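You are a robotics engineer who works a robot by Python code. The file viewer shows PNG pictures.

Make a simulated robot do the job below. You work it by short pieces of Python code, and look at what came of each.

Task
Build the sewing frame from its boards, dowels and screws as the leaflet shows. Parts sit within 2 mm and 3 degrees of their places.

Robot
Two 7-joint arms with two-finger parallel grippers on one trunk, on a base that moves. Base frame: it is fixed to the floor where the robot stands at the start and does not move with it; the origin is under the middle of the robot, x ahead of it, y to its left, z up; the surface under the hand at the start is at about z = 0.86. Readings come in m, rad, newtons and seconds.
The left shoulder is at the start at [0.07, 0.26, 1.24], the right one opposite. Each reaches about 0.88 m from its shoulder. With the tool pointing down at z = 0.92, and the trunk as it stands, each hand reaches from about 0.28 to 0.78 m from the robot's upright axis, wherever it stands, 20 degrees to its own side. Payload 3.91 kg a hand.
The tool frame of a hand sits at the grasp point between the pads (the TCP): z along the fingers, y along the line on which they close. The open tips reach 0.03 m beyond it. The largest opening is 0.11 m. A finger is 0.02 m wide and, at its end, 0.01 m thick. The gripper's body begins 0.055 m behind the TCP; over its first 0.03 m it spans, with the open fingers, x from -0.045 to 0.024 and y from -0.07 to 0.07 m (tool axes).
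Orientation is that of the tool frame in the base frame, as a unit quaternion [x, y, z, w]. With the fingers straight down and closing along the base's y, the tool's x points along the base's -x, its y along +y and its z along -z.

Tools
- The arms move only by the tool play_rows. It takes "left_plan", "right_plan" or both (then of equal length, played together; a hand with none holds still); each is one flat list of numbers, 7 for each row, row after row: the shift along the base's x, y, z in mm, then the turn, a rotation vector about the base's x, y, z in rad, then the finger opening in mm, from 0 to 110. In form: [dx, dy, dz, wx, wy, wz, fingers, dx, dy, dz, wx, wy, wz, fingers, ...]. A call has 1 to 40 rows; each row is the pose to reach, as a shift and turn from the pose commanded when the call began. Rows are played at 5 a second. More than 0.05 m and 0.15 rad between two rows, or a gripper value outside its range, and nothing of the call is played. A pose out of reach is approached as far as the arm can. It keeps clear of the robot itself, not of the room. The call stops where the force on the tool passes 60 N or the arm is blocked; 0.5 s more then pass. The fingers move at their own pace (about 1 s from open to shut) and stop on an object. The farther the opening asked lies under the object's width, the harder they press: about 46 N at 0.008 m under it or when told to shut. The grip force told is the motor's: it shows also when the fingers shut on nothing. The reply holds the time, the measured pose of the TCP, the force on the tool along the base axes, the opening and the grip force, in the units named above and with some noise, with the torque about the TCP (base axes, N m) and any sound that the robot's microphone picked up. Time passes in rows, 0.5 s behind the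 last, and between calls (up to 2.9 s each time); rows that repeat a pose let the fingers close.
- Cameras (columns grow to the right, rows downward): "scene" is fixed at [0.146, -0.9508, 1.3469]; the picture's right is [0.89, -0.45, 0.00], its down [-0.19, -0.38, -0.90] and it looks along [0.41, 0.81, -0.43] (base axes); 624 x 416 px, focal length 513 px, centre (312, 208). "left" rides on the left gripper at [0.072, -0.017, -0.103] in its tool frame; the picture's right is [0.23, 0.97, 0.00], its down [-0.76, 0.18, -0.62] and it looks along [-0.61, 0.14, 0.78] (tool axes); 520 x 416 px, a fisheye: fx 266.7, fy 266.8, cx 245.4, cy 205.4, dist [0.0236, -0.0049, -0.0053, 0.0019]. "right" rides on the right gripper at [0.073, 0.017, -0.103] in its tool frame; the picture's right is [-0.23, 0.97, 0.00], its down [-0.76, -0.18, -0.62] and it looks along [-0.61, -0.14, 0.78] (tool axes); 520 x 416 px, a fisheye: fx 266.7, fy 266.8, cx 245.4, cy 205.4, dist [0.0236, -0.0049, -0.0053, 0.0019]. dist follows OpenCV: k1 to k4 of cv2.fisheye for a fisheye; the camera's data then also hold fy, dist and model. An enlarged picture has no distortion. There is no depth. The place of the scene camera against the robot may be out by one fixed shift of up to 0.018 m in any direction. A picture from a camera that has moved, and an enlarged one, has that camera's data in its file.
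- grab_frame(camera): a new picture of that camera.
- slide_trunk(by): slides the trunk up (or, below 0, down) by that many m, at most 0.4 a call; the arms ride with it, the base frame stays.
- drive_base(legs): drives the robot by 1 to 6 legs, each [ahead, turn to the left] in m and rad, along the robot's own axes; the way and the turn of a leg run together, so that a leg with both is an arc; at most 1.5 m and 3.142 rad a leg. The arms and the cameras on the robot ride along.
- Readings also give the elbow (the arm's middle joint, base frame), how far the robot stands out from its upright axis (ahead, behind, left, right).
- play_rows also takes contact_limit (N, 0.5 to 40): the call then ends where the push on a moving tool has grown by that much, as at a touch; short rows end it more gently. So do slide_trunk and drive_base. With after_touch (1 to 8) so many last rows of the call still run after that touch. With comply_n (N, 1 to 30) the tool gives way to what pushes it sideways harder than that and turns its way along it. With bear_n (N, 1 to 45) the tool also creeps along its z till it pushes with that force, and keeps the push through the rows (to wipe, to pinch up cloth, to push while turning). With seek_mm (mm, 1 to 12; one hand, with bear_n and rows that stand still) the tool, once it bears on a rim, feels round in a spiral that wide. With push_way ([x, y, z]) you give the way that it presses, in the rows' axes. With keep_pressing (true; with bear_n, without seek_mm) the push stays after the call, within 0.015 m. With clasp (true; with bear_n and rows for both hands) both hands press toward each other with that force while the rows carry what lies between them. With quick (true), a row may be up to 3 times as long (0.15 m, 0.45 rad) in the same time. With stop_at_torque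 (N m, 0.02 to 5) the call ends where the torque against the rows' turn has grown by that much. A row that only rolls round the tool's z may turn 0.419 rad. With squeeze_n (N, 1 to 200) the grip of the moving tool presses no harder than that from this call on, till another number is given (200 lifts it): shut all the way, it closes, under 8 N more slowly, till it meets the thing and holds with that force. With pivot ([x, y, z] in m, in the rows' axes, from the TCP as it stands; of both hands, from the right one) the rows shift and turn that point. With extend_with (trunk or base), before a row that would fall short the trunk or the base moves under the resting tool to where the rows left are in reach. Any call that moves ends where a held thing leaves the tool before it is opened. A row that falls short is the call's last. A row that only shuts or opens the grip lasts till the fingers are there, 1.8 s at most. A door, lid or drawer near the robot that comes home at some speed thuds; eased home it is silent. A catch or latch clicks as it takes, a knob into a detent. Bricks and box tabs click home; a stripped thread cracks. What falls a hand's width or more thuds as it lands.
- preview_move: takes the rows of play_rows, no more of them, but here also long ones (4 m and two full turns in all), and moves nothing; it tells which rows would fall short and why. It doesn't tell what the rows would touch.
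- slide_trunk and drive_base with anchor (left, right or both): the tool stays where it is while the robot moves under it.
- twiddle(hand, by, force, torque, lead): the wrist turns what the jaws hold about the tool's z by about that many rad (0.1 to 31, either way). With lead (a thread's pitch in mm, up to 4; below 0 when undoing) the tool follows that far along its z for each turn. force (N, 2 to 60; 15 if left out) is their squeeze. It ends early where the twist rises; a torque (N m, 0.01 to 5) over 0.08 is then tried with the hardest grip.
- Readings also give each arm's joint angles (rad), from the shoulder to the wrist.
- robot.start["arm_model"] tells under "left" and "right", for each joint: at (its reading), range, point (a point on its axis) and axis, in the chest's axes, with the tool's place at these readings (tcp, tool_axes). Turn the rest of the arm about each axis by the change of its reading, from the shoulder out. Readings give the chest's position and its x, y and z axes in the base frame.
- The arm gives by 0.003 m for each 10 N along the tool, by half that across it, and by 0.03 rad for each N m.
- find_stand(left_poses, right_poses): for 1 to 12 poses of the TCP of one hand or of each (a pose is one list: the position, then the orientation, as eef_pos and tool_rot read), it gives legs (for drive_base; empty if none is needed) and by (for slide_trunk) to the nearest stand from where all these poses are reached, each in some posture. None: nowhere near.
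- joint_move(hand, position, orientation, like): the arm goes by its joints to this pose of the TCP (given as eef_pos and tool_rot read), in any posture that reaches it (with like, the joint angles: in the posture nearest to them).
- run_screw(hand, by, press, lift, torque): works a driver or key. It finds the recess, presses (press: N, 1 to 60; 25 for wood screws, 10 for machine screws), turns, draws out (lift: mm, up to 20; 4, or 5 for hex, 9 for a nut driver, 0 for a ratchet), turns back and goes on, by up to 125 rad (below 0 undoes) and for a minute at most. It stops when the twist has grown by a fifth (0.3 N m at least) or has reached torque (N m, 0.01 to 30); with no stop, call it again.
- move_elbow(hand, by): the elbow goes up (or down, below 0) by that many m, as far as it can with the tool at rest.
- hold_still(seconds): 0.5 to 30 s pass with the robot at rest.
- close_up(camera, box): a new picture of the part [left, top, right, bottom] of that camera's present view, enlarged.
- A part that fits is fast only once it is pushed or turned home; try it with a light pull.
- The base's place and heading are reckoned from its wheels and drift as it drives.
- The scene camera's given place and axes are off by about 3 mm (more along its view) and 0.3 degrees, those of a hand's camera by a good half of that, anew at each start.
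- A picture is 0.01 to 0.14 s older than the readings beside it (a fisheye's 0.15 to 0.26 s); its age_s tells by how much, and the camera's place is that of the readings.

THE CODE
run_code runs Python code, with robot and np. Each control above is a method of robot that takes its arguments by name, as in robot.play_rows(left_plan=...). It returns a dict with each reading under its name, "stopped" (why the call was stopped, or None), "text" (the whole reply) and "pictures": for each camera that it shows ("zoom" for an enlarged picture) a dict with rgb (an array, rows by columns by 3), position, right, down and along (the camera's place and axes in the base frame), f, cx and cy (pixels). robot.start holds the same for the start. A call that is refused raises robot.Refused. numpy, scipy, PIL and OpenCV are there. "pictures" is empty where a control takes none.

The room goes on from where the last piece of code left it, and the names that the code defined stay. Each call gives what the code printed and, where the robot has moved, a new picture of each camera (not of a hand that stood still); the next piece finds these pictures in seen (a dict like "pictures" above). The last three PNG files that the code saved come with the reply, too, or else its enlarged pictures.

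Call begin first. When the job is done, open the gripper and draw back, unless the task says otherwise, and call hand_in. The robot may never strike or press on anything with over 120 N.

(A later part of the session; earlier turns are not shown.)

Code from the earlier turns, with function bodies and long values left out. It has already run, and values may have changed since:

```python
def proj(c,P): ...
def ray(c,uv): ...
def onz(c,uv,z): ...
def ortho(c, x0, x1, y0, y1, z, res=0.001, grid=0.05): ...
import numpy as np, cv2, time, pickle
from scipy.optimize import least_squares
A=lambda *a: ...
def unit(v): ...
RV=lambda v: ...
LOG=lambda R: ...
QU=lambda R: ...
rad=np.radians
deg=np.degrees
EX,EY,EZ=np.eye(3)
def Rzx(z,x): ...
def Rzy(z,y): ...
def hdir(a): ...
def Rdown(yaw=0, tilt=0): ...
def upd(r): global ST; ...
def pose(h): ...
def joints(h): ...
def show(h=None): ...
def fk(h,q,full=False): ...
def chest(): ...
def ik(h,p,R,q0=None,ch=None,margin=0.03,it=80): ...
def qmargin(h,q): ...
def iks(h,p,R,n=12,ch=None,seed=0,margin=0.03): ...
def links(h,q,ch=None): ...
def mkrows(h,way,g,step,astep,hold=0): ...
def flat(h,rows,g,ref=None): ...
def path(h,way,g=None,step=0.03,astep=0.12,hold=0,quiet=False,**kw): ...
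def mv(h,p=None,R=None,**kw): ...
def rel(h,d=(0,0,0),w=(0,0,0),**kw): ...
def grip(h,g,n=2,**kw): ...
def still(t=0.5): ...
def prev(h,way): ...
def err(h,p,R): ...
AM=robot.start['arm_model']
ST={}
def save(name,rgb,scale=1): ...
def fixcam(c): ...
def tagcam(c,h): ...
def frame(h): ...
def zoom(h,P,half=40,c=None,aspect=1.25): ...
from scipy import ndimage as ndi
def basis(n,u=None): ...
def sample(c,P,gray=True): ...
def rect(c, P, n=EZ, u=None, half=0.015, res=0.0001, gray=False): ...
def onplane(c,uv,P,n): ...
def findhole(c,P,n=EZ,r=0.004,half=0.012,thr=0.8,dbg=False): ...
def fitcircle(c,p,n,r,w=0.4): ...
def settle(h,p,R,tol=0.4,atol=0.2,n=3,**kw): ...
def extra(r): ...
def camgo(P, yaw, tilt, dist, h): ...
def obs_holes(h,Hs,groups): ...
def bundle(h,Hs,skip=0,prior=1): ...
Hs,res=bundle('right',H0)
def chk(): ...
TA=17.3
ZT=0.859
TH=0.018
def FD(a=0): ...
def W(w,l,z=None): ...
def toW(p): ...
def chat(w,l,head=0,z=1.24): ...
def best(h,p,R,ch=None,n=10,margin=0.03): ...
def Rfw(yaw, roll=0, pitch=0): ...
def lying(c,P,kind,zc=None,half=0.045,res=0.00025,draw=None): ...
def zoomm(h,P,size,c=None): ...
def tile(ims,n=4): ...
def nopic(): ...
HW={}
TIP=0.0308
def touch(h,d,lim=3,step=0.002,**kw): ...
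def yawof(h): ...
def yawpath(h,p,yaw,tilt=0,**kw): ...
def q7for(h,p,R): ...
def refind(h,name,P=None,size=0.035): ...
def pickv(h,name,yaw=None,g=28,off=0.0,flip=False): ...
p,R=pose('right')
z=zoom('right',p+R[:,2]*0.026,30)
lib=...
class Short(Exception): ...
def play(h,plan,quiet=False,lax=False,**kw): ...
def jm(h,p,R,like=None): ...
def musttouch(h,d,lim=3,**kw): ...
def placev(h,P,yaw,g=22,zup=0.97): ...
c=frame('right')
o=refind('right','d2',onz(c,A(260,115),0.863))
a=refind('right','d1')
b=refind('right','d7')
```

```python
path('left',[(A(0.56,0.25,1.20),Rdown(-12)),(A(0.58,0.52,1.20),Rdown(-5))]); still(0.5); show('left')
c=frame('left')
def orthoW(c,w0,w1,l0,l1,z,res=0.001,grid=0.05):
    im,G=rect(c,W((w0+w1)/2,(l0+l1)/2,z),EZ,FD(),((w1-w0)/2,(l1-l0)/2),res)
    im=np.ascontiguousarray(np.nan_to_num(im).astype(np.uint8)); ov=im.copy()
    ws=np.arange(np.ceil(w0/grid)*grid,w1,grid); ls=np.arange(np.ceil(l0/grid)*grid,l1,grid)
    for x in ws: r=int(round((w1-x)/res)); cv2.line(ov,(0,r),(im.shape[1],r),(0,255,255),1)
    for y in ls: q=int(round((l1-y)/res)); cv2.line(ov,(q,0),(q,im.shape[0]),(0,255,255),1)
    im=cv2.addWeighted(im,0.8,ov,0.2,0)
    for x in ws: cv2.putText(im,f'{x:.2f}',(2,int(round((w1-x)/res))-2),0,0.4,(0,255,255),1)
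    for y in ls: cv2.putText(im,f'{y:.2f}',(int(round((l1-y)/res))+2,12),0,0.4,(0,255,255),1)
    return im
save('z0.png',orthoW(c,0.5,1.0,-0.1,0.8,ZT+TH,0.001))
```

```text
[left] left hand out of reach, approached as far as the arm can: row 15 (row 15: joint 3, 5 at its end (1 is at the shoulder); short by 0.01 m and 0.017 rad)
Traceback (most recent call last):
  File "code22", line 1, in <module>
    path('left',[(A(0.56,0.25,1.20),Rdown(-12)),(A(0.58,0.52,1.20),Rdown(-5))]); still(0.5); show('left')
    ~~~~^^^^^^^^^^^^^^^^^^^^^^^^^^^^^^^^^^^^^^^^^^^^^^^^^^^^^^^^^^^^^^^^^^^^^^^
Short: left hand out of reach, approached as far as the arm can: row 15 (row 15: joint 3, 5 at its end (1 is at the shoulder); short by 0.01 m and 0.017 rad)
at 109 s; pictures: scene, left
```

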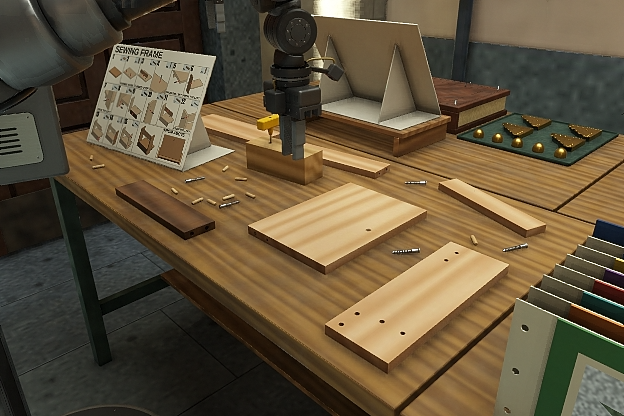

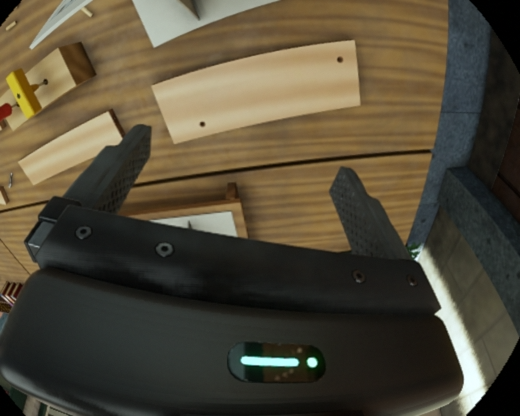

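```python
lib=r'''
def orthoW(c,w0,w1,l0,l1,z,res=0.001,grid=0.05):
    im,G=rect(c,W((w0+w1)/2,(l0+l1)/2,z),EZ,FD(),((w1-w0)/2,(l1-l0)/2),res)
    im=np.ascontiguousarray(np.nan_to_num(im).astype(np.uint8)); ov=im.copy()
    ws=np.arange(np.ceil(w0/grid)*grid,w1,grid); ls=np.arange(np.ceil(l0/grid)*grid,l1,grid)
    for x in ws: r=int(round((w1-x)/res)); cv2.line(ov,(0,r),(im.shape[1],r),(0,255,255),1)
    for y in ls: q=int(round((l1-y)/res)); cv2.line(ov,(q,0),(q,im.shape[0]),(0,255,255),1)
    im=cv2.addWeighted(im,0.8,ov,0.2,0)
    for x in ws: cv2.putText(im,f'{x:.2f}',(2,int(round((w1-x)/res))-2),0,0.4,(0,255,255),1)
    for y in ls: cv2.putText(im,f'{y:.2f}',(int(round((l1-y)/res))+2,12),0,0.4,(0,255,255),1)
    return im
def edge(c,P0,P1,n,out,w=0.005,k=40,sign=-1,sig=1.5):
    """points of a brightness edge near the segment P0-P1 in the plane with normal n; out: across the edge"""
    s=np.linspace(0,1,k)[:,None]; B=A(P0)*(1-s)+A(P1)*s; out=unit(out); ts=np.linspace(-w,w,101)
    pr=sample(c,B[:,None,:]+ts[None,:,None]*out); ok=~np.isnan(pr).any(1)
    g=ndi.gaussian_filter1d(np.log(np.nan_to_num(pr)+8),sig,axis=1,order=1,mode='nearest')
    g=np.abs(g) if sign==0 else g*sign
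    j=g.argmax(1); j=np.clip(j,1,99); r=np.arange(k)
    den=g[r,j-1]-2*g[r,j]+g[r,j+1]; fr=np.clip(0.5*(g[r,j-1]-g[r,j+1])/np.where(abs(den)<1e-9,1e-9,den),-0.5,0.5)
    E=B+(ts[j]+fr*(ts[1]-ts[0]))[:,None]*out
    return E[ok]
def fitrect(cs,ctr,u,n,size,free=True,w=(0.008,0.003,0.0015),sides=(0,1,2,3),sign=-1):
    """top face of a board: centre, axis u, size (along u, across)"""
    if isinstance(cs,dict): cs=[cs]
    u,v,n=basis(n,u); ctr=A(ctr); size=A(size)
    for ww in w:
        pts=[];ids=[]
        for c in cs:
            for i,(a,b,ha,hb) in enumerate([(u,v,size[0],size[1]),(-u,v,size[0],size[1]),(v,u,size[1],size[0]),(-v,u,size[1],size[0])]):
                if i not in sides: continue
                E=edge(c,ctr+a*ha/2-b*(hb/2-0.003),ctr+a*ha/2+b*(hb/2-0.003),n,a,ww,50,sign); pts.append(E); ids+=[i]*len(E)
        E=np.vstack(pts)-ctr; ids=np.array(ids); X=np.stack([E@u,E@v],1)
        def f(x):
            ca,sa=np.cos(x[2]),np.sin(x[2]); Y=(X-x[:2])@np.array([[ca,-sa],[sa,ca]])
            sz=size+(x[3:5] if free else 0)
            r=np.choose(ids,[Y[:,0]-sz[0]/2,-Y[:,0]-sz[0]/2,Y[:,1]-sz[1]/2,-Y[:,1]-sz[1]/2])
            return np.r_[r*1000,x[3:5]*20,x[:2]*2]
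        s=least_squares(f,np.zeros(5),x_scale=0.001,loss='soft_l1',f_scale=0.3)
        s=least_squares(f,s.x,x_scale=0.001,loss='cauchy',f_scale=0.2)
        ctr=ctr+s.x[0]*u+s.x[1]*v; u=RV(n*s.x[2])@u; v=np.cross(n,u)
        if free: size=size+s.x[3:5]
    good=np.abs(s.fun[:len(ids)])<0.4
    return dict(p=ctr,u=u,v=v,n=n,size=size,good=[int(good[ids==i].sum()) for i in range(4)],a=deg(np.arctan2(u@FD(90),u@FD())))
def prect(nm,b): print(nm,toW(b['p']),'ang',round(b['a'],2),'size',(b['size']*1000).round(1),b['good'])
def drawpts(c,Ps,closed=True,im=None,col=(0,255,0)):
    im=np.ascontiguousarray(c['rgb']).copy() if im is None else im
    Ps=np.array(Ps); Q=np.vstack([np.linspace(Ps[i],Ps[(i+1)%len(Ps)],12) for i in range(len(Ps)-(0 if closed else 1))])
    cv2.polylines(im,[np.round((proj(c,Q)-0.5)*16).astype(np.int32)],False,col,1,cv2.LINE_AA,4); return im
def corners(b): return [b['p']+b['u']*b['size'][0]/2*i+b['v']*b['size'][1]/2*j for i,j in[(1,1),(1,-1),(-1,-1),(-1,1)]]
'''
open('lib9.py','w').write(lib); exec(lib)
still(0.5); show('left'); c=frame('left')
C4=[onz(c,A(uv),ZT+TH) for uv in [(152,86),(355,41),(360,105),(175,142)]]; print(toW(np.array(C4)))
z=zoomm('left',np.mean(C4,0),0.2,c)
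BR=fitrect(z,np.mean(C4,0),C4[1]-C4[0],EZ,(0.33,0.112)); prect('R',BR)
save('z1.png',drawpts(z,corners(BR)))
mv('right',A(0.56,-0.30,1.0)); o=pickv('right','s1'); 
save('z0.png',o['im']); show('right')
```

```text
left p [0.579  0.5093 1.1965] z [ 0.01 -0.   -1.  ] x [-0.996  0.09  -0.01 ] F [-0.7, -0.3, 0.3] T [0.01, 0.01, -0.03] gap 0.1097 gf 0.0 q [ 2.29  0.58 -2.57  1.   -1.45  0.78  1.65]
[[0.6969 0.1602 0.877 ]
 [0.6727 0.4885 0.877 ]
 [0.7823 0.4961 0.877 ]
 [0.8043 0.1693 0.877 ]]
R [0.7392 0.3277 0.877 ] ang 94.22 size [330.7 113.2] [45, 43, 48, 41]
s1 [ 0.5239 -0.4946  0.863 ] -40.5 0.19
touch z 0.8901 True
gap 0.0057 45.8
gap 0.0057
right p [ 0.6466 -0.3155  0.9413] z [-0.    -0.002 -1.   ] x [ 0.919 -0.394  0.   ] F [-0.7, -0.5, -0.5] T [0.02, 0.01, 0.02] gap 0.0057 gf 45.6 q [ 1.72  0.4  -2.16  1.07 -1.16  0.37 -0.46]
at 119 s; pictures: scene, right, z1.png, z0.png
```

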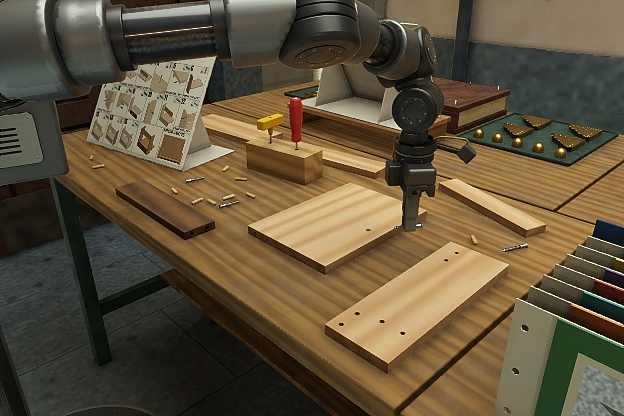

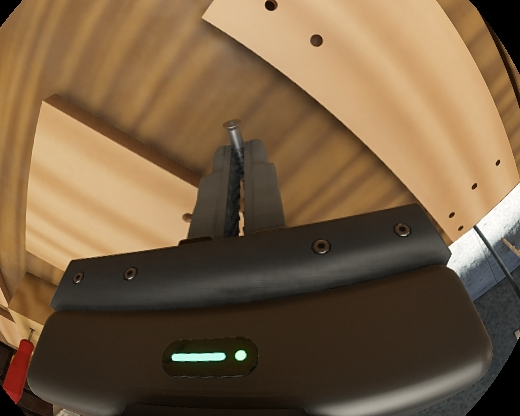

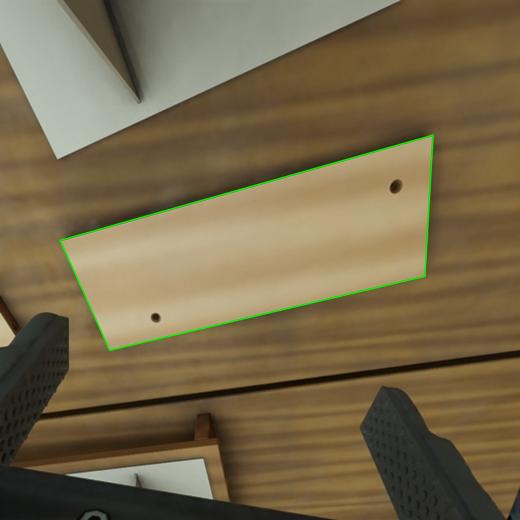

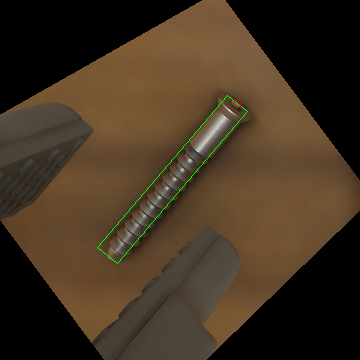

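```python
mv('right',pose('right')[0]+EZ*0.05)
yawpath('right',W(0.45,-0.2,1.0),250); yawpath('right',W(0.45,-0.015,1.0),355); show('right')
placev('right',W(0.45,-0.015),355)
o=refind('right','s1',W(0.45,-0.015,0.863)); save('z0.png',o['im'])
rel('right',(0,0,0.06)); yawpath('right',W(0.45,-0.25,1.05),230); yawpath('right',W(0.5,-0.34,1.15),110,g=110); still(0.5); show('right')
```

```text
right p [0.4318 0.1186 0.9995] z [ 0.  0. -1.] x [-0.996  0.088  0.   ] F [-0.1, -0.6, 0.2] T [-0.03, 0.01, -0.01] gap 0.0057 gf 45.7 q [ 2.03 -0.39 -2.1   1.53 -0.88  0.45 -2.66]
touch z 0.8911
s1 [ 0.451 -0.015  0.863] 156.5 0.18
right p [ 0.5783 -0.1764  1.1507] z [-0.001  0.006 -1.   ] x [ 0.343 -0.939 -0.006] F [-0.2, 0.1, -0.1] T [-0.05, 0.0, 0.03] gap 0.1098 gf 0.0 q [ 2.18  0.26 -2.13  1.47 -1.25  0.62  0.8 ]
at 144 s; pictures: scene, right, z0.png
```

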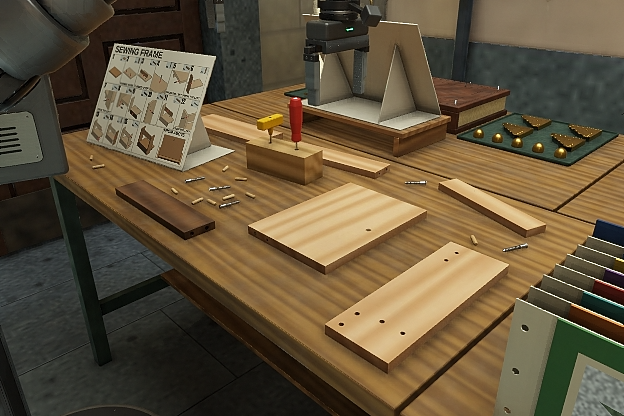

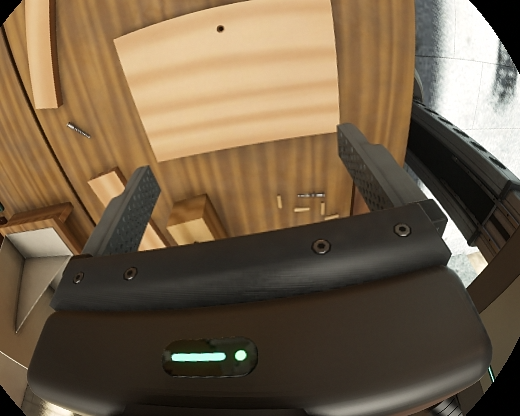

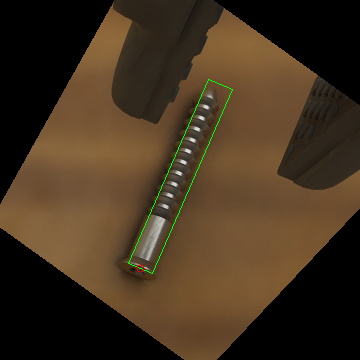

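```python
mv('right',W(0.5,-0.40,1.15)); still(0.5)
c=frame('right'); z=zoomm('right',W(0.513,-0.338,ZT+TH),0.2,c)
BP=fitrect([z,c],W(0.513,-0.338,ZT+TH),FD(),EZ,(0.295,0.208)); prect('P',BP)
zz=zoomm('right',W(0.513,-0.41,ZT+TH),0.03,c); f=findhole(zz,W(0.513,-0.41,ZT+TH),r=0.005); print(f, (f['p']-BP['p'])@BP['u'],(f['p']-BP['p'])@BP['v'])
save('z1.png',tile([drawpts(z,corners(BP)),zz['rgb']]))
mv('right',W(0.40,-0.58,1.16),Rdown(20)); still(0.5)
c=frame('right'); z=zoomm('right',W(0.42,-0.6,ZT+TH),0.2,c)
BL=fitrect([z,c],W(0.425,-0.603,ZT+TH),FD(),EZ,(0.33,0.113)); prect('L',BL)
for P in Hs:
    P=A(P[0],P[1],ZT+TH); zz=zoomm('right',P,0.03,c); f=findhole(zz,P)
    if f: print(round(((f['p']-BL['p'])@BL['u']+BL['size'][0]/2)*1000,2),round((BL['size'][1]/2-(f['p']-BL['p'])@BL['v'])*1000,2),round(f['r']*2000,2))
save('z0.png',drawpts(z,corners(BL)))
```

```text
P [ 0.5188 -0.339   0.877 ] ang 0.33 size [300.1 210.6] [55, 51, 50, 70]
{'p': array([ 0.6186, -0.2398,  0.877 ]), 'r': np.float64(0.005432356081383836), 'res': 0.00247047346830934, 'uv': array([225.7363, 259.7497])} 0.00011060909141535587 -0.07397792891281117
L [ 0.4229 -0.6031  0.877 ] ang 0.49 size [329.9 113. ] [45, 36, 59, 54]
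50.0 17.66 7.88
60.95 54.55 7.89
60.92 90.45 7.29
267.13 29.68 7.86
300.95 29.72 7.26
at 150 s; pictures: scene, right, z1.png, z0.png
```

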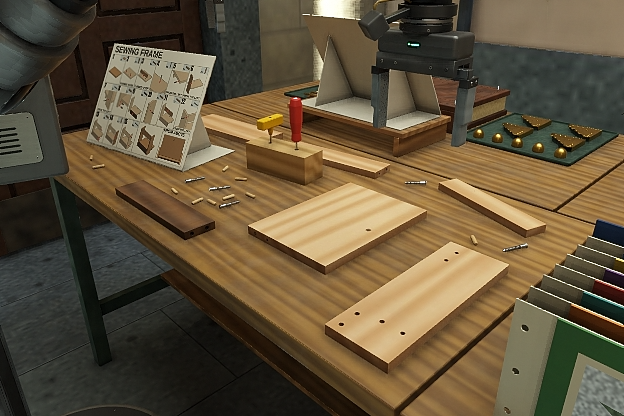

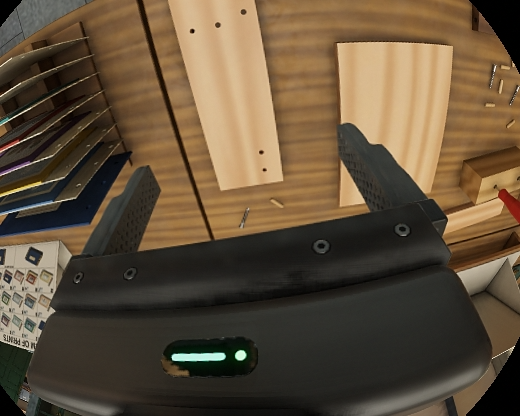

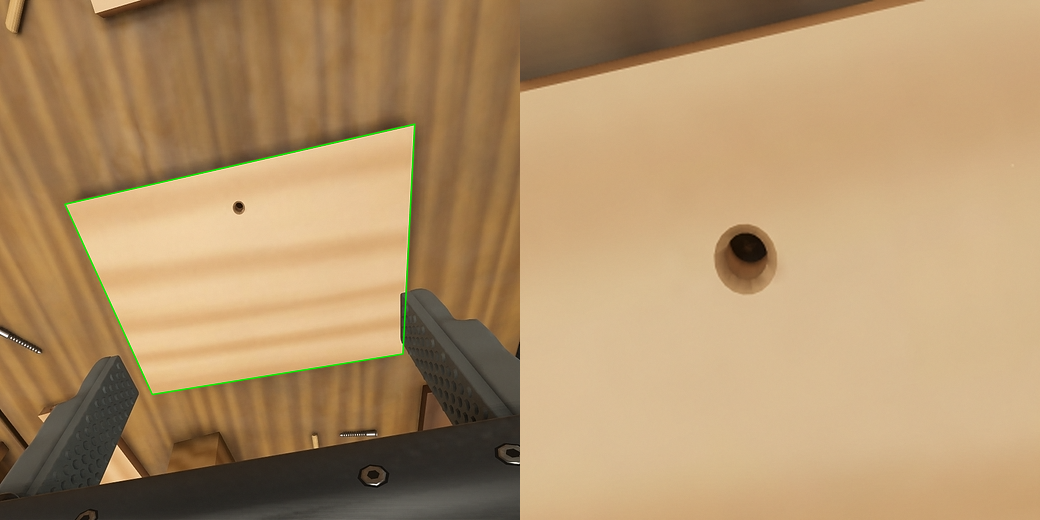

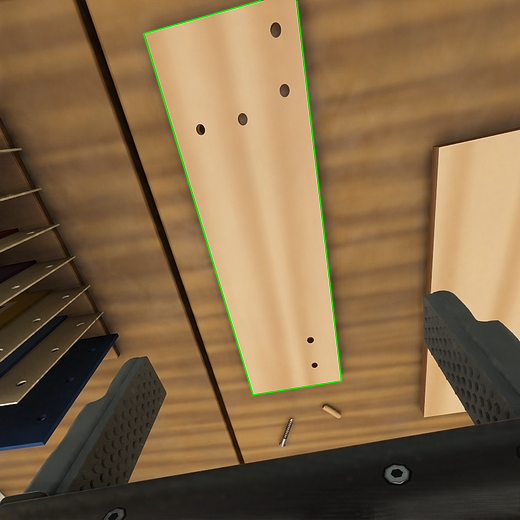

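```python
p=BP['p'].copy(); p[2]=1.0
yawpath('right',p,TA+90,g=108); p[2]=ZT+TH+TIP+0.008; mv('right',p,Rdown(TA+90),hold=1)
musttouch('right',(0,0,-0.015),4); show('right')
p,R=pose('right')
r=path('right',[(p,R),(p,R),(p,R),(p,RV(EZ*rad(20))@R)],astep=0.05,bear_n=14); show('right')
```

```text
right p [ 0.5964 -0.1702  0.9087] z [ 0.    -0.003 -1.   ] x [ 0.296 -0.955  0.003] F [0.1, -1.1, -0.1] T [-0.01, 0.0, 0.0] gap 0.1097 gf 0.0 q [ 1.73  0.22 -2.22  1.36 -1.    0.27  0.87]
right p [ 0.5944 -0.1677  0.9082] z [ 0. -0. -1.] x [ 0.602 -0.798  0.   ] F [0.4, 4.6, 12.9] T [-0.32, 0.57, -0.14] gap 0.1097 gf 0.0 q [ 1.75  0.2  -2.27  1.37 -0.95  0.3   0.56]
at 158 s; pictures: scene, right
```

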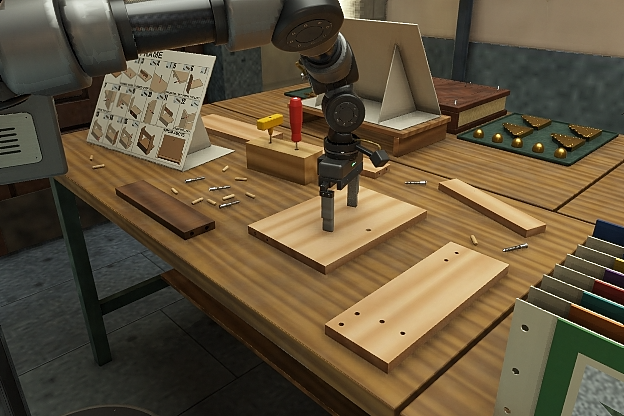

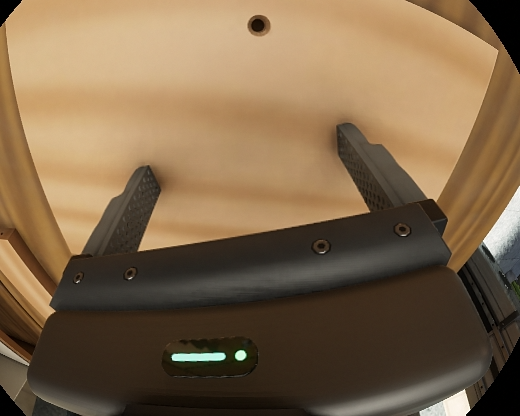

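```python
rel('right',(0,0,0.1)); 
yawpath('right',A(0.45,-0.4,1.1),170)
tg=(A(0.15,-0.55,1.05),Rdown(200,25)); print(prev('right',[(A(0.3,-0.55,1.08),Rdown(185,10)),tg]))
path('right',[(A(0.3,-0.55,1.08),Rdown(185,10)),tg],lax=True); still(0.5); show('right')
c=frame('right'); save('z0.png',orthoW(c,-1.2,0.5,-1.3,0.7,0.0,0.003,0.2))
cs=frame('scene')
print(ray(cs,A(215,57)),onz(cs,A(183,170),ZT), onplane(cs,A(215,57),onz(cs,A(183,170),ZT),FD(95)))
```

```text
right hand would fall short: row 1, 2 (row 1: joint 3, 5 at its end (1 is at the shoulder); short by 0.094 m and 0.14 rad; another posture of the arm reaches the last pose; with extend_with the robot looks for a place from which the rows are in reach)
  [right] right hand out of reach, approached as far as the arm can: row 5 (row 5: joint 3, 5 at its end (1 is at the shoulder); short by 0.012 m and 0.017 rad)
right p [ 0.3652 -0.4849  1.0887] z [-0.1   -0.003 -0.995] x [ 0.995 -0.024 -0.1  ] F [-0.2, 0.0, -0.3] T [-0.02, 0.02, 0.04] gap 0.1095 gf 0.0 q [ 2.61  1.14 -2.55  2.1  -1.47  0.39 -0.78]
[ 0.278  0.948 -0.155] [0.4096 0.3227 0.859 ] [0.5345 0.3739 1.1302]
at 164 s; pictures: scene, right, z0.png
```

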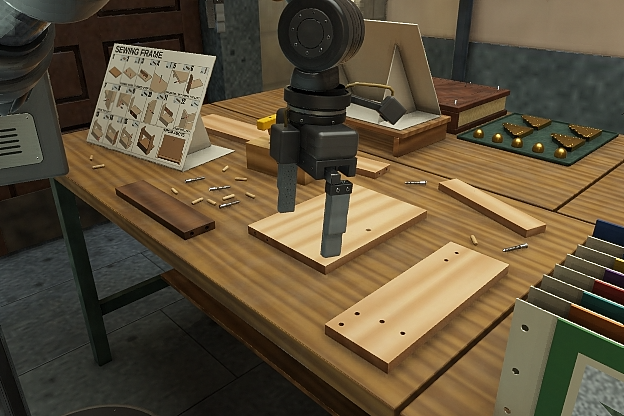

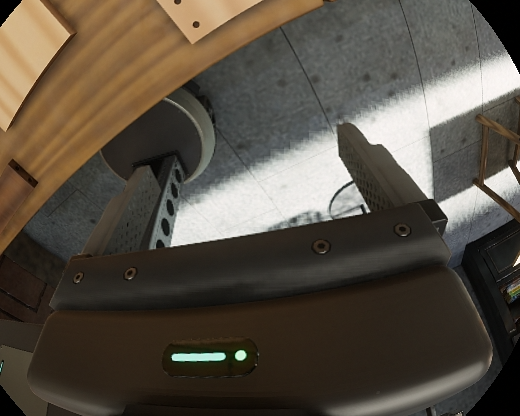

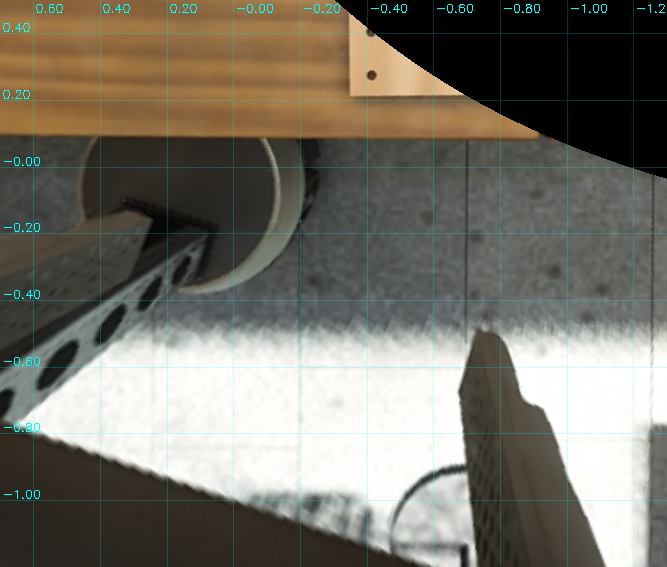

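```python
mv('right',A(0.48,-0.3,1.1),Rdown(170))
mv('left',A(0.52,0.26,1.19),Rdown(-20))
r=upd(robot.slide_trunk(by=0.08)); print(extra(r))
r=upd(robot.drive_base(legs=[[-0.12,0],[0,rad(TA+55)],[-0.386,0],[0,-rad(55)]])); print(extra(r),r['robot x, y, heading'])
def basew():
    x,y,a=ST['robot x, y, heading']; return toW(A(x,y,0))[:2].round(4),round(deg(a)-TA,2),ST['chest position'][2]
print(basew()); show()
```

```text
[-0.2418, -0.36, 0.27]
(array([-0.3379, -0.2718]), np.float64(-1.83), 1.3239)
left p [0.1919 0.0257 1.2701] z [-0.004  0.    -1.   ] x [-0.997  0.078  0.004] F [0.2, -0.1, 0.0] T [-0.02, -0.01, -0.01] gap 0.1097 gf 0.0 q [ 2.37  0.48 -2.19  1.75 -1.26  0.65  2.37]
right p [ 0.301  -0.5232  1.1788] z [-0.006 -0.002 -1.   ] x [ 0.995  0.096 -0.006] F [-0.2, 0.8, -0.6] T [-0.02, 0.03, 0.02] gap 0.1095 gf 0.0 q [ 2.26  0.67 -2.21  2.01 -1.19  0.4  -0.15]
at 179 s; pictures: scene, right, left
```

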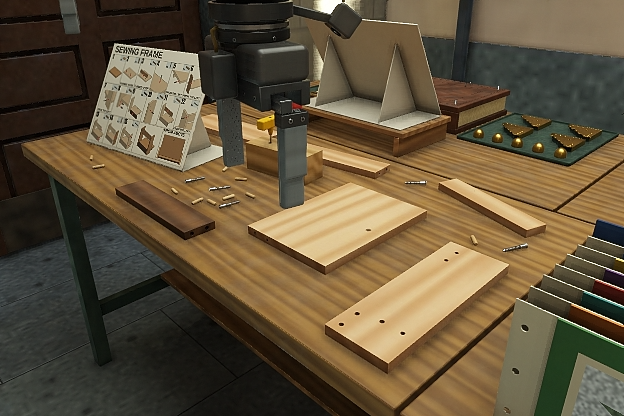

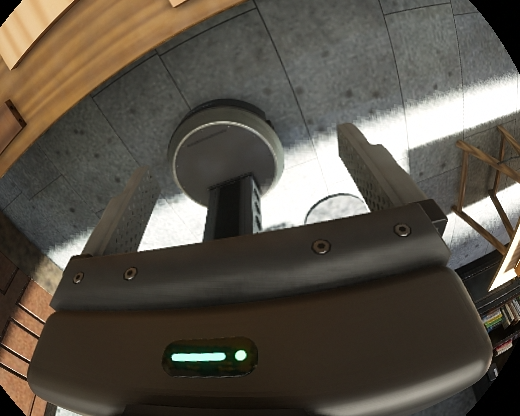

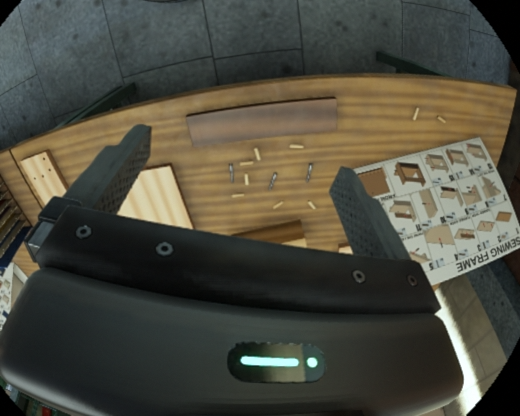

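```python
lib=r'''
ORG=np.zeros(3)
def W(w,l,z=None): return ORG+FD()*w+FD(90)*l+EZ*(ZT if z is None else z)
def toW(p): p=A(p)-ORG; return np.stack([p@FD(),p@FD(90),p[...,2]],-1)
def basew():
    x,y,a=ST['robot x, y, heading']; return toW(A(x,y,0))[:2].round(4),round(float(deg(a)-TA),2),ST['chest position'][2]
def drive(legs,**kw):
    r=upd(robot.drive_base(legs=[[float(a),float(b)] for a,b in legs],**kw)); print('drive',extra(r),basew())
    if r['stopped']: raise Short(r['stopped'])
def trunk(z,**kw):
    r=upd(robot.slide_trunk(by=float(z-ST['chest position'][2]),**kw)); print('trunk',extra(r),ST['chest position'][2])
    if r['stopped']: raise Short(r['stopped'])
def reloc(b,wl,ang):
    """board b is known to lie at wl with angle ang in the table frame"""
    global TA,ORG
    dA=(b['a']-ang+90)%180-90; old=toW(b['p'])
    TA+=dA; ORG=A(b['p'][0],b['p'][1],0)-FD()*wl[0]-FD(90)*wl[1]
    print('reloc shift',((old[:2]-A(wl[:2]))*1000).round(1),'turn',round(dA,2))
'''
open('lib10.py','w').write(lib); exec(lib)
drive([[0.37,rad(1.8)]]); print(ST['stands out'])
yawpath('right',W(0.40,-0.58,1.16),25); still(0.5)
c=frame('right'); z=zoomm('right',W(0.42,-0.6,ZT+TH),0.2,c)
b=fitrect([z,c],W(0.4229,-0.603,ZT+TH),FD(),EZ,(0.33,0.113),w=(0.02,0.01,0.003,0.0015)); prect('L',b)
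save('z0.png',drawpts(z,corners(b)))
```

```text
drive  (array([ 0.0225, -0.2774]), 0.29, 1.3241)
[0.576, 0.284, 0.492, 0.555]
L [ 0.4254 -0.5976  0.877 ] ang 0.73 size [330.8 113.2] [46, 31, 64, 51]
at 188 s; pictures: scene, right, left, z0.png
```

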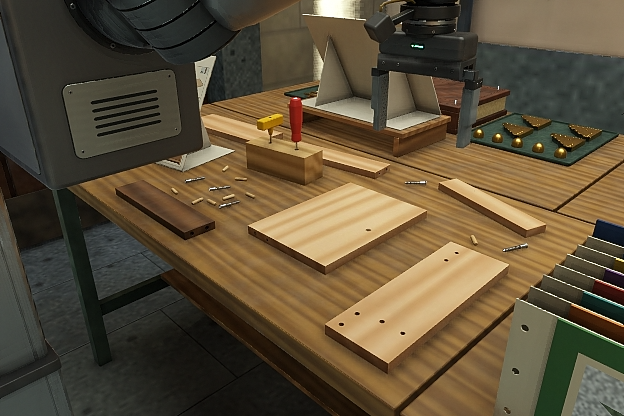

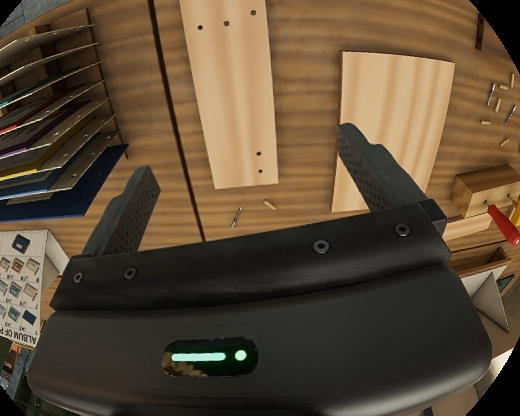

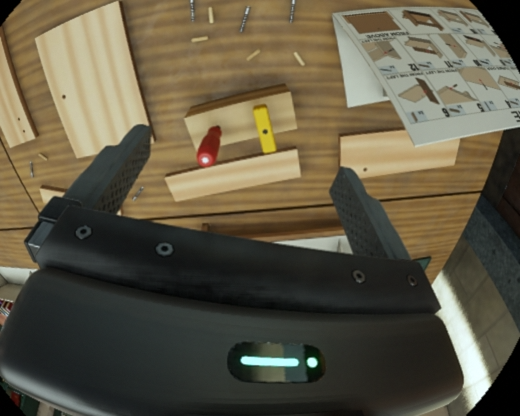

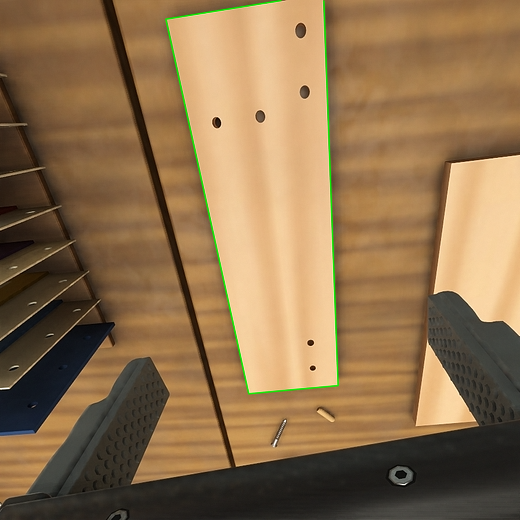

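```python
reloc(b,(0.4229,-0.6031),0.49)
cs=frame('scene'); print(cs['position'],toW(onplane(cs,A(205,148),W(0,-0.41),FD(90))),toW(onplane(cs,A(58,190),W(0,-0.41),FD(90))))
trunk(1.24)
yawpath('right',W(0.66,-0.34,1.02),TA,g=100); 
mv('right',W(0.695,-0.339,1.0),Rdown(TA)); still(0.5); c=frame('right')
E=edge(c,W(0.669,-0.25,ZT+TH),W(0.669,-0.43,ZT+TH),EZ,FD(),0.01); print(np.median(toW(E),0))
mv('right',W(0.695,-0.339,ZT+TIP+0.005),Rdown(TA),step=0.015,contact_limit=8); show('right')
```

```text
reloc shift [2.5 5.5] turn 0.24
[ 0.146  -0.9508  1.3469] [ 0.1921 -0.41    1.1336] [ 0.0082 -0.41    1.1307]
trunk  1.2418
[ 0.6662 -0.34    0.877 ]
right p [ 0.7637 -0.1105  0.8928] z [ 0.002  0.    -1.   ] x [-0.953 -0.302 -0.002] F [0.5, 0.5, -0.6] T [0.0, 0.01, 0.01] gap 0.0996 gf 0.0 q [ 1.54 -0.3  -2.55  0.43 -0.98  0.83  2.58]
at 200 s; pictures: scene, right, left
```

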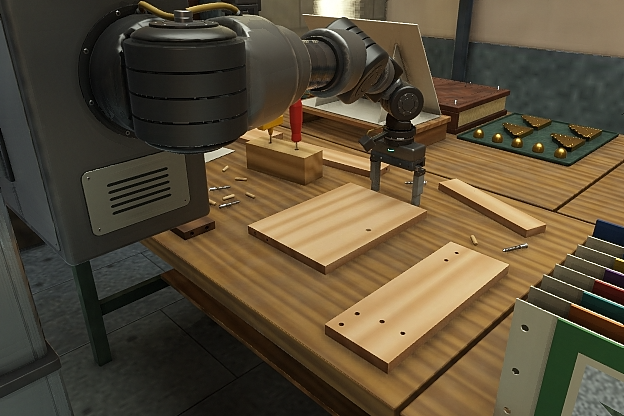

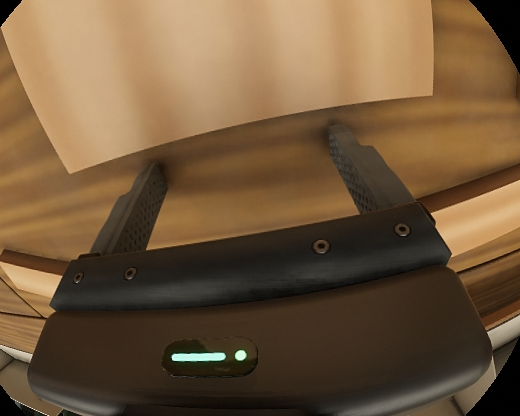

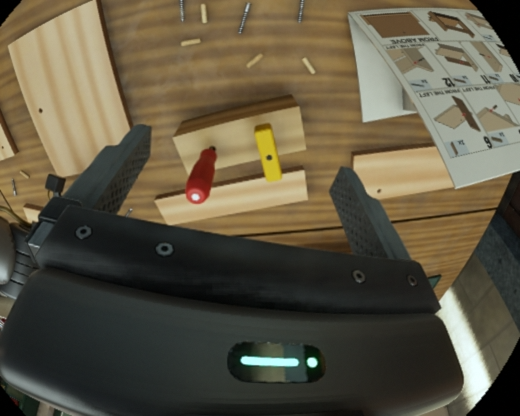

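```python
r=mv('right',W(0.63,-0.339,ZT+TIP+0.005),Rdown(TA),step=0.008); show('right')
r=mv('right',W(0.462,-0.339,ZT+TIP+0.005),Rdown(TA),step=0.012); show('right')
rel('right',FD()*0.015); rel('right',(0,0,0.1))
mv('right',W(0.72,-0.5,1.05),Rdown(TA-10,10)); still(0.5)
c=frame('right'); save('z0.png',orthoW(c,0.55,0.95,-0.75,-0.2,ZT+TH,0.0007))
```

```text
right p [ 0.7012 -0.1296  0.8956] z [ 0.004  0.003 -1.   ] x [-0.953 -0.302 -0.004] F [3.9, 1.1, 2.4] T [0.03, -0.04, -0.06] gap 0.0996 gf 0.1 q [ 1.59 -0.03 -2.    1.02 -1.21  0.23  2.66]
  [right] right hand out of reach, approached as far as the arm can: row 10 (row 10: joint 5, 7 at its end (1 is at the shoulder); short by 0.004 m and 0.0 rad)
Traceback (most recent call last):
  File "code31", line 2, in <module>
    r=mv('right',W(0.462,-0.339,ZT+TIP+0.005),Rdown(TA),step=0.012); show('right')
Short: right hand out of reach, approached as far as the arm can: row 10 (row 10: joint 5, 7 at its end (1 is at the shoulder); short by 0.004 m and 0.0 rad)
at 204 s; pictures: scene, right
```

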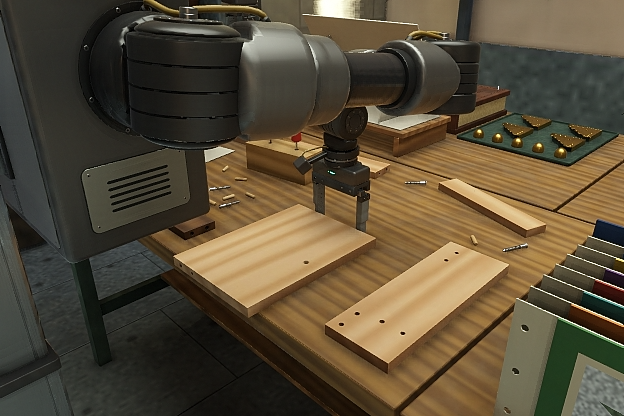

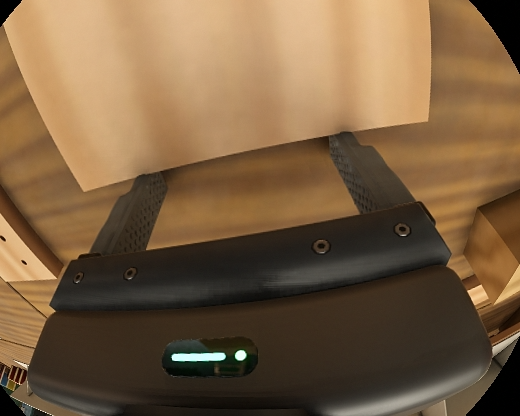

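```python
show('right'); w0=toW(pose('right')[0])[0]
rel('right',FD()*0.015); rel('right',(0,0,0.05))
yawpath('right',W(w0+0.018,-0.339,0.945),TA+90); yawpath('right',W(w0+0.018,-0.339,0.945),TA+180)
mv('right',W(w0+0.018,-0.339,ZT+TIP+0.005),Rdown(TA+180),step=0.015,contact_limit=8)
r=mv('right',W(0.462,-0.339,ZT+TIP+0.005),Rdown(TA+180),step=0.012); show('right')
rel('right',FD()*0.015); rel('right',(0,0,0.1))
yawpath('right',W(0.6,-0.45,1.05),TA+60)
mv('right',W(0.72,-0.5,1.05),Rdown(TA-10,10)); still(0.5)
c=frame('right'); save('z0.png',orthoW(c,0.55,0.95,-0.75,-0.2,ZT+TH,0.0007))
```

```text
right p [ 0.5913 -0.1655  0.8962] z [-0.     0.002 -1.   ] x [-0.954 -0.301 -0.   ] F [2.8, 1.4, 0.2] T [0.02, -0.05, -0.02] gap 0.0996 gf 0.0 q [ 1.46  0.15 -1.68  1.59 -1.45 -0.12  3.01]
right p [ 0.5415 -0.181   0.8939] z [ 0.002  0.002 -1.   ] x [0.954 0.299 0.002] F [3.2, 2.3, 3.5] T [0.04, 0.0, -0.25] gap 0.0996 gf 0.2 q [ 1.79  0.03 -2.21  1.88 -0.91  0.03  0.21]
at 225 s; pictures: scene, right, z0.png
```

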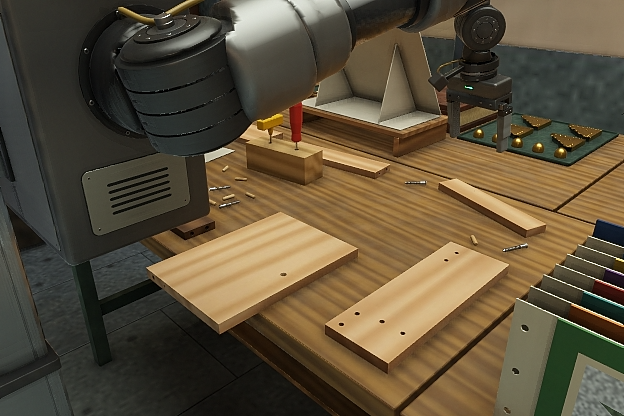

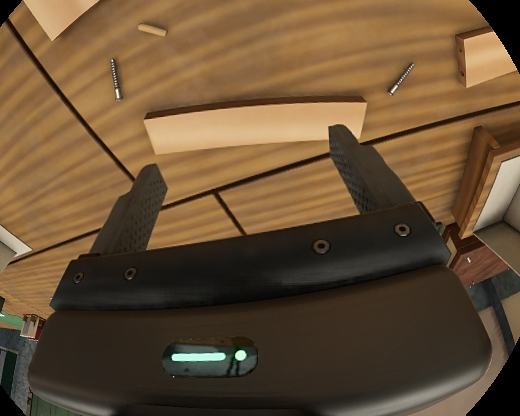

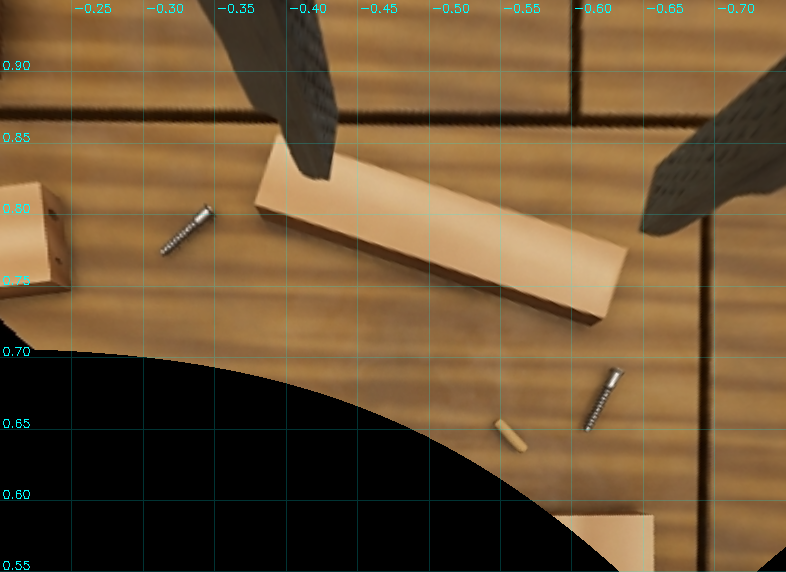

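```python
c=frame('right'); z=zoomm('right',W(0.791,-0.508,ZT+TH),0.16,c)
BF=fitrect([z],W(0.791,-0.508,ZT+TH),FD(72),EZ,(0.26,0.052)); prect('F',BF)
for n,P in [('s4',W(0.795,-0.325,0.863)),('s3',W(0.672,-0.625,0.863)),('d3',W(0.6466,-0.5613,0.863))]: refind('right',n,P)
mv('right',W(0.68,-0.5,1.02),Rdown(TA+10,0))
drive([[0.05,0]]); trunk(1.2)
p=BF['p'].copy(); p[2]=0.96; R=Rdown(TA+BF['a']); print(prev('right',[(p,R),(p-EZ*0.07,R)]))
save('z0.png',drawpts(z,corners(BF)))
```

```text
F [ 0.7923 -0.5082  0.877 ] ang 71.92 size [259.   52.5] [46, 49, 48, 36]
s4 [ 0.7967 -0.322   0.863 ] 131.5 0.31
s3 [ 0.6727 -0.6305  0.863 ] 152.5 0.26
d3 [ 0.6458 -0.5623  0.863 ] 44.0 0.41
drive  (array([ 0.072 , -0.2759]), -0.01, 1.2386)
trunk  1.2006
right hand would fall short: row 1, 2 (row 1: joint 3 at its end (1 is at the shoulder); short by 0.011 m and 0.175 rad; another posture of the arm reaches the last pose; with extend_with the robot looks for a place from which the rows are in reach)
at 229 s; pictures: scene, right, left, z0.png
```

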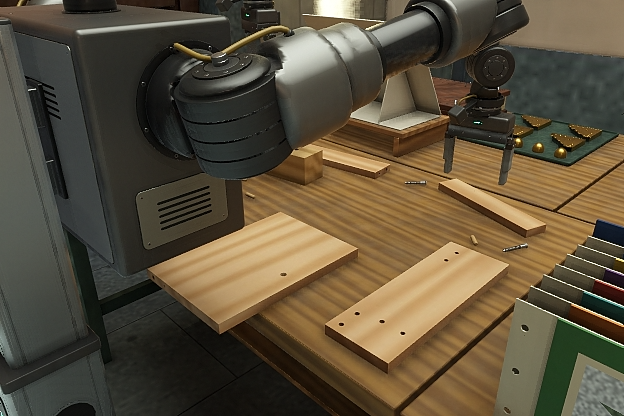

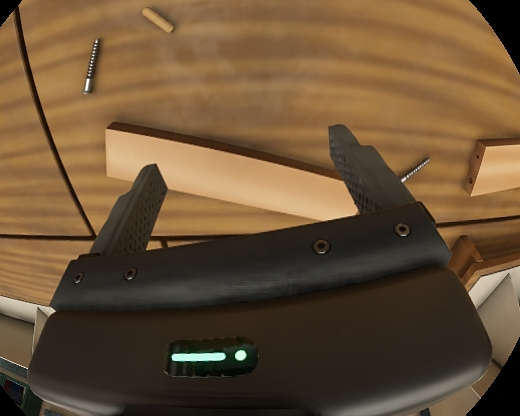

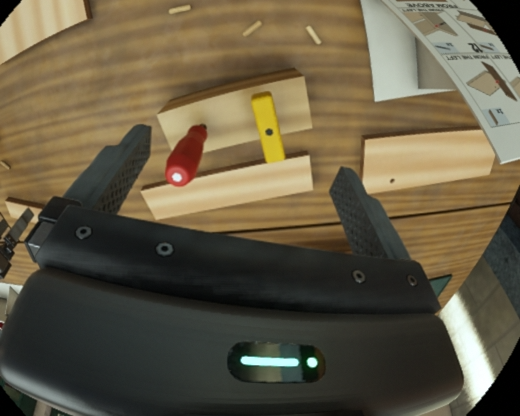

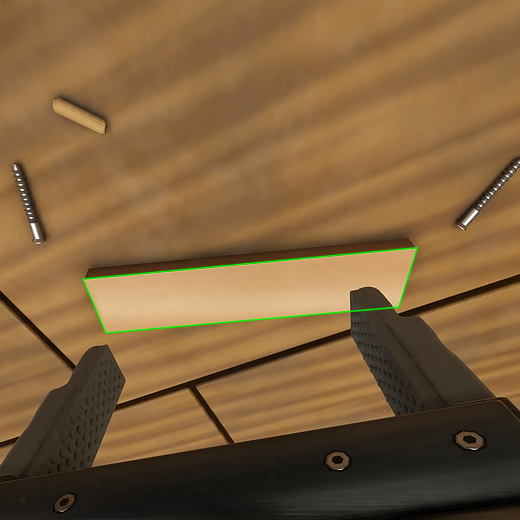

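```python
lib=r'''
def refine(h,p,R,q,ch=None,it=25,wt=None):
    """slides along the arm's spare freedom away from the joint ends"""
    rg=A(AM[h]['range']); mid=rg.mean(1); hw=(rg[:,1]-rg[:,0])/2
    cost=lambda q:np.sum(1/(np.minimum(q-rg[:,0],rg[:,1]-q)+0.05)**2)
    st=0.15
    for _ in range(it):
        pp,RR,pts,axs=fk(h,q,True); J=np.vstack([np.cross(axs,pp-pts).T,axs.T]); nv=np.linalg.svd(J)[2][-1]
        s=min((1,-1),key=lambda s:cost(np.clip(q+s*nv*0.02,rg[:,0],rg[:,1])))
        q2,e=ik(h,p,R,q+s*nv*st,ch,0.01,15)
        if e<1e-3 and cost(q2)<cost(q)-1e-3: q=q2
        else:
            st/=2
            if st<0.02: break
    return q
def postures(h,p,R,ch=None,n=8):
    out=[]
    for q in iks(h,p,R,n,ch,margin=0.01):
        q=refine(h,p,R,q,ch)
        if all(np.abs(q-o).max()>0.4 for o in out): out.append(q)
    return sorted(out,key=lambda q:-qmargin(h,q))
def lsp(h,p,R,ch=None,n=8):
    o=postures(h,p,R,ch,n)
    for q in o: print(q.round(2),'m',round(qmargin(h,q),2),'elbow',toW(links(h,q,ch)[3]).round(2))
    return o
'''
open('lib11.py','w').write(lib); exec(lib)
show('right'); o=lsp('right',p-EZ*0.065,R); o2=lsp('right',p,R)
```

```text
right p [ 0.8482 -0.252   0.978 ] z [-0.001 -0.002 -1.   ] x [-0.888 -0.46   0.002] F [0.9, 0.5, 0.5] T [-0.03, 0.04, 0.01] gap 0.0996 gf 0.0 q [ 1.83  0.2  -2.12  0.98 -1.29  0.48  2.18]
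[ 1.2   0.03  0.09  0.43 -0.83 -1.67 -0.48] m 0.34 elbow [ 0.5  -0.55  1.09]
[ 1.35  0.04  0.16  0.31 -1.04 -1.74 -0.29] m 0.27 elbow [ 0.52 -0.56  1.15]
[ 1.34 -0.12 -0.2   0.34  1.03 -1.76 -2.12] m 0.24 elbow [ 0.51 -0.49  1.14]
at 229 s; pictures: none, as the robot has not moved
```

```python
for cz in (1.12,1.16,1.2):
    c0,Rc=chest(); c0[2]=cz
    for off in (0,-0.04):
        pp=BF['p']+BF['u']*off
        print(cz,off,[ (lambda qe:(qe[0].round(2),round(qe[1],4)))(ik('right',A(pp[0],pp[1],zz),R,None,(c0,Rc))) for zz in (0.893,0.93)])
```

```text
1.12 0 [(array([ 1.72, -0.04, -2.54,  0.42, -1.17,  0.93,  0.92]), np.float64(0.0082)), (array([ 1.77, -0.05, -2.54,  0.4 , -1.26,  0.97,  0.85]), np.float64(0.0123))]
1.12 -0.04 [(array([ 1.74,  0.03, -2.54,  0.49, -1.18,  0.91,  0.88]), np.float64(0.0006)), (array([ 1.81,  0.04, -2.54,  0.52, -1.23,  0.93,  0.85]), np.float64(0.003))]
1.16 0 [(array([ 1.65, -0.04, -2.54,  0.41, -1.11,  0.89,  0.96]), np.float64(0.0072)), (array([ 1.71, -0.04, -2.54,  0.42, -1.17,  0.93,  0.93]), np.float64(0.0081))]
1.16 -0.04 [(array([ 1.7 ,  0.06, -2.54,  0.55, -1.06,  0.86,  0.98]), np.float64(0.0002)), (array([ 1.74,  0.03, -2.54,  0.49, -1.18,  0.91,  0.88]), np.float64(0.0005))]
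1.2 0 [(array([ 1.56, -0.05, -2.54,  0.33, -1.07,  0.88,  0.96]), np.float64(0.0089)), (array([ 1.65, -0.04, -2.54,  0.41, -1.1 ,  0.89,  0.97]), np.float64(0.0072))]
1.2 -0.04 [(array([ 1.6 ,  0.03, -2.54,  0.45, -1.05,  0.85,  0.96]), np.float64(0.0002)), (array([ 1.69,  0.06, -2.54,  0.55, -1.06,  0.86,  0.99]), np.float64(0.0002))]
at 229 s; pictures: none, as the robot has not moved
```

```python
pp=BF['p']+BF['u']*(-0.06); R=Rdown(TA+BF['a'])
path('right',[(W(0.70,-0.55,0.96),R),(A(pp[0],pp[1],0.93),R)],g=85); still(0.5)
mv('right',A(pp[0],pp[1],ZT+TIP+0.003),R,step=0.01,contact_limit=6); show('right')
grip('right',40,2); show('right')
rel('right',(0,0,0.035),step=0.01); r=still(1); show('right'); print(r['right_mean force'])
```

```text
right p [ 0.908  -0.3019  0.8934] z [-0.001 -0.004 -1.   ] x [-0.011 -1.     0.004] F [-0.4, 0.1, -0.3] T [-0.02, 0.01, 0.02] gap 0.0848 gf 0.1 q [ 1.62  0.09 -2.46  0.51 -1.09  0.78  0.92]
right p [ 0.9062 -0.3005  0.8938] z [ 0.001 -0.001 -1.   ] x [-0.011 -1.     0.001] F [-0.2, -0.3, -0.4] T [-0.08, -0.02, -0.05] gap 0.0518 gf 45.9 q [ 1.62  0.09 -2.46  0.51 -1.09  0.77  0.92]
right p [ 0.9096 -0.3028  0.9285] z [ 0.006 -0.    -1.   ] x [-0.008 -1.    -0.   ] F [-0.9, 0.9, -1.1] T [-0.1, -0.03, -0.02] gap 0.0518 gf 46.0 q [ 1.69  0.1  -2.45  0.55 -1.14  0.78  0.89]
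[0.02, -0.02, -1.62]
at 239 s; pictures: scene, right
```

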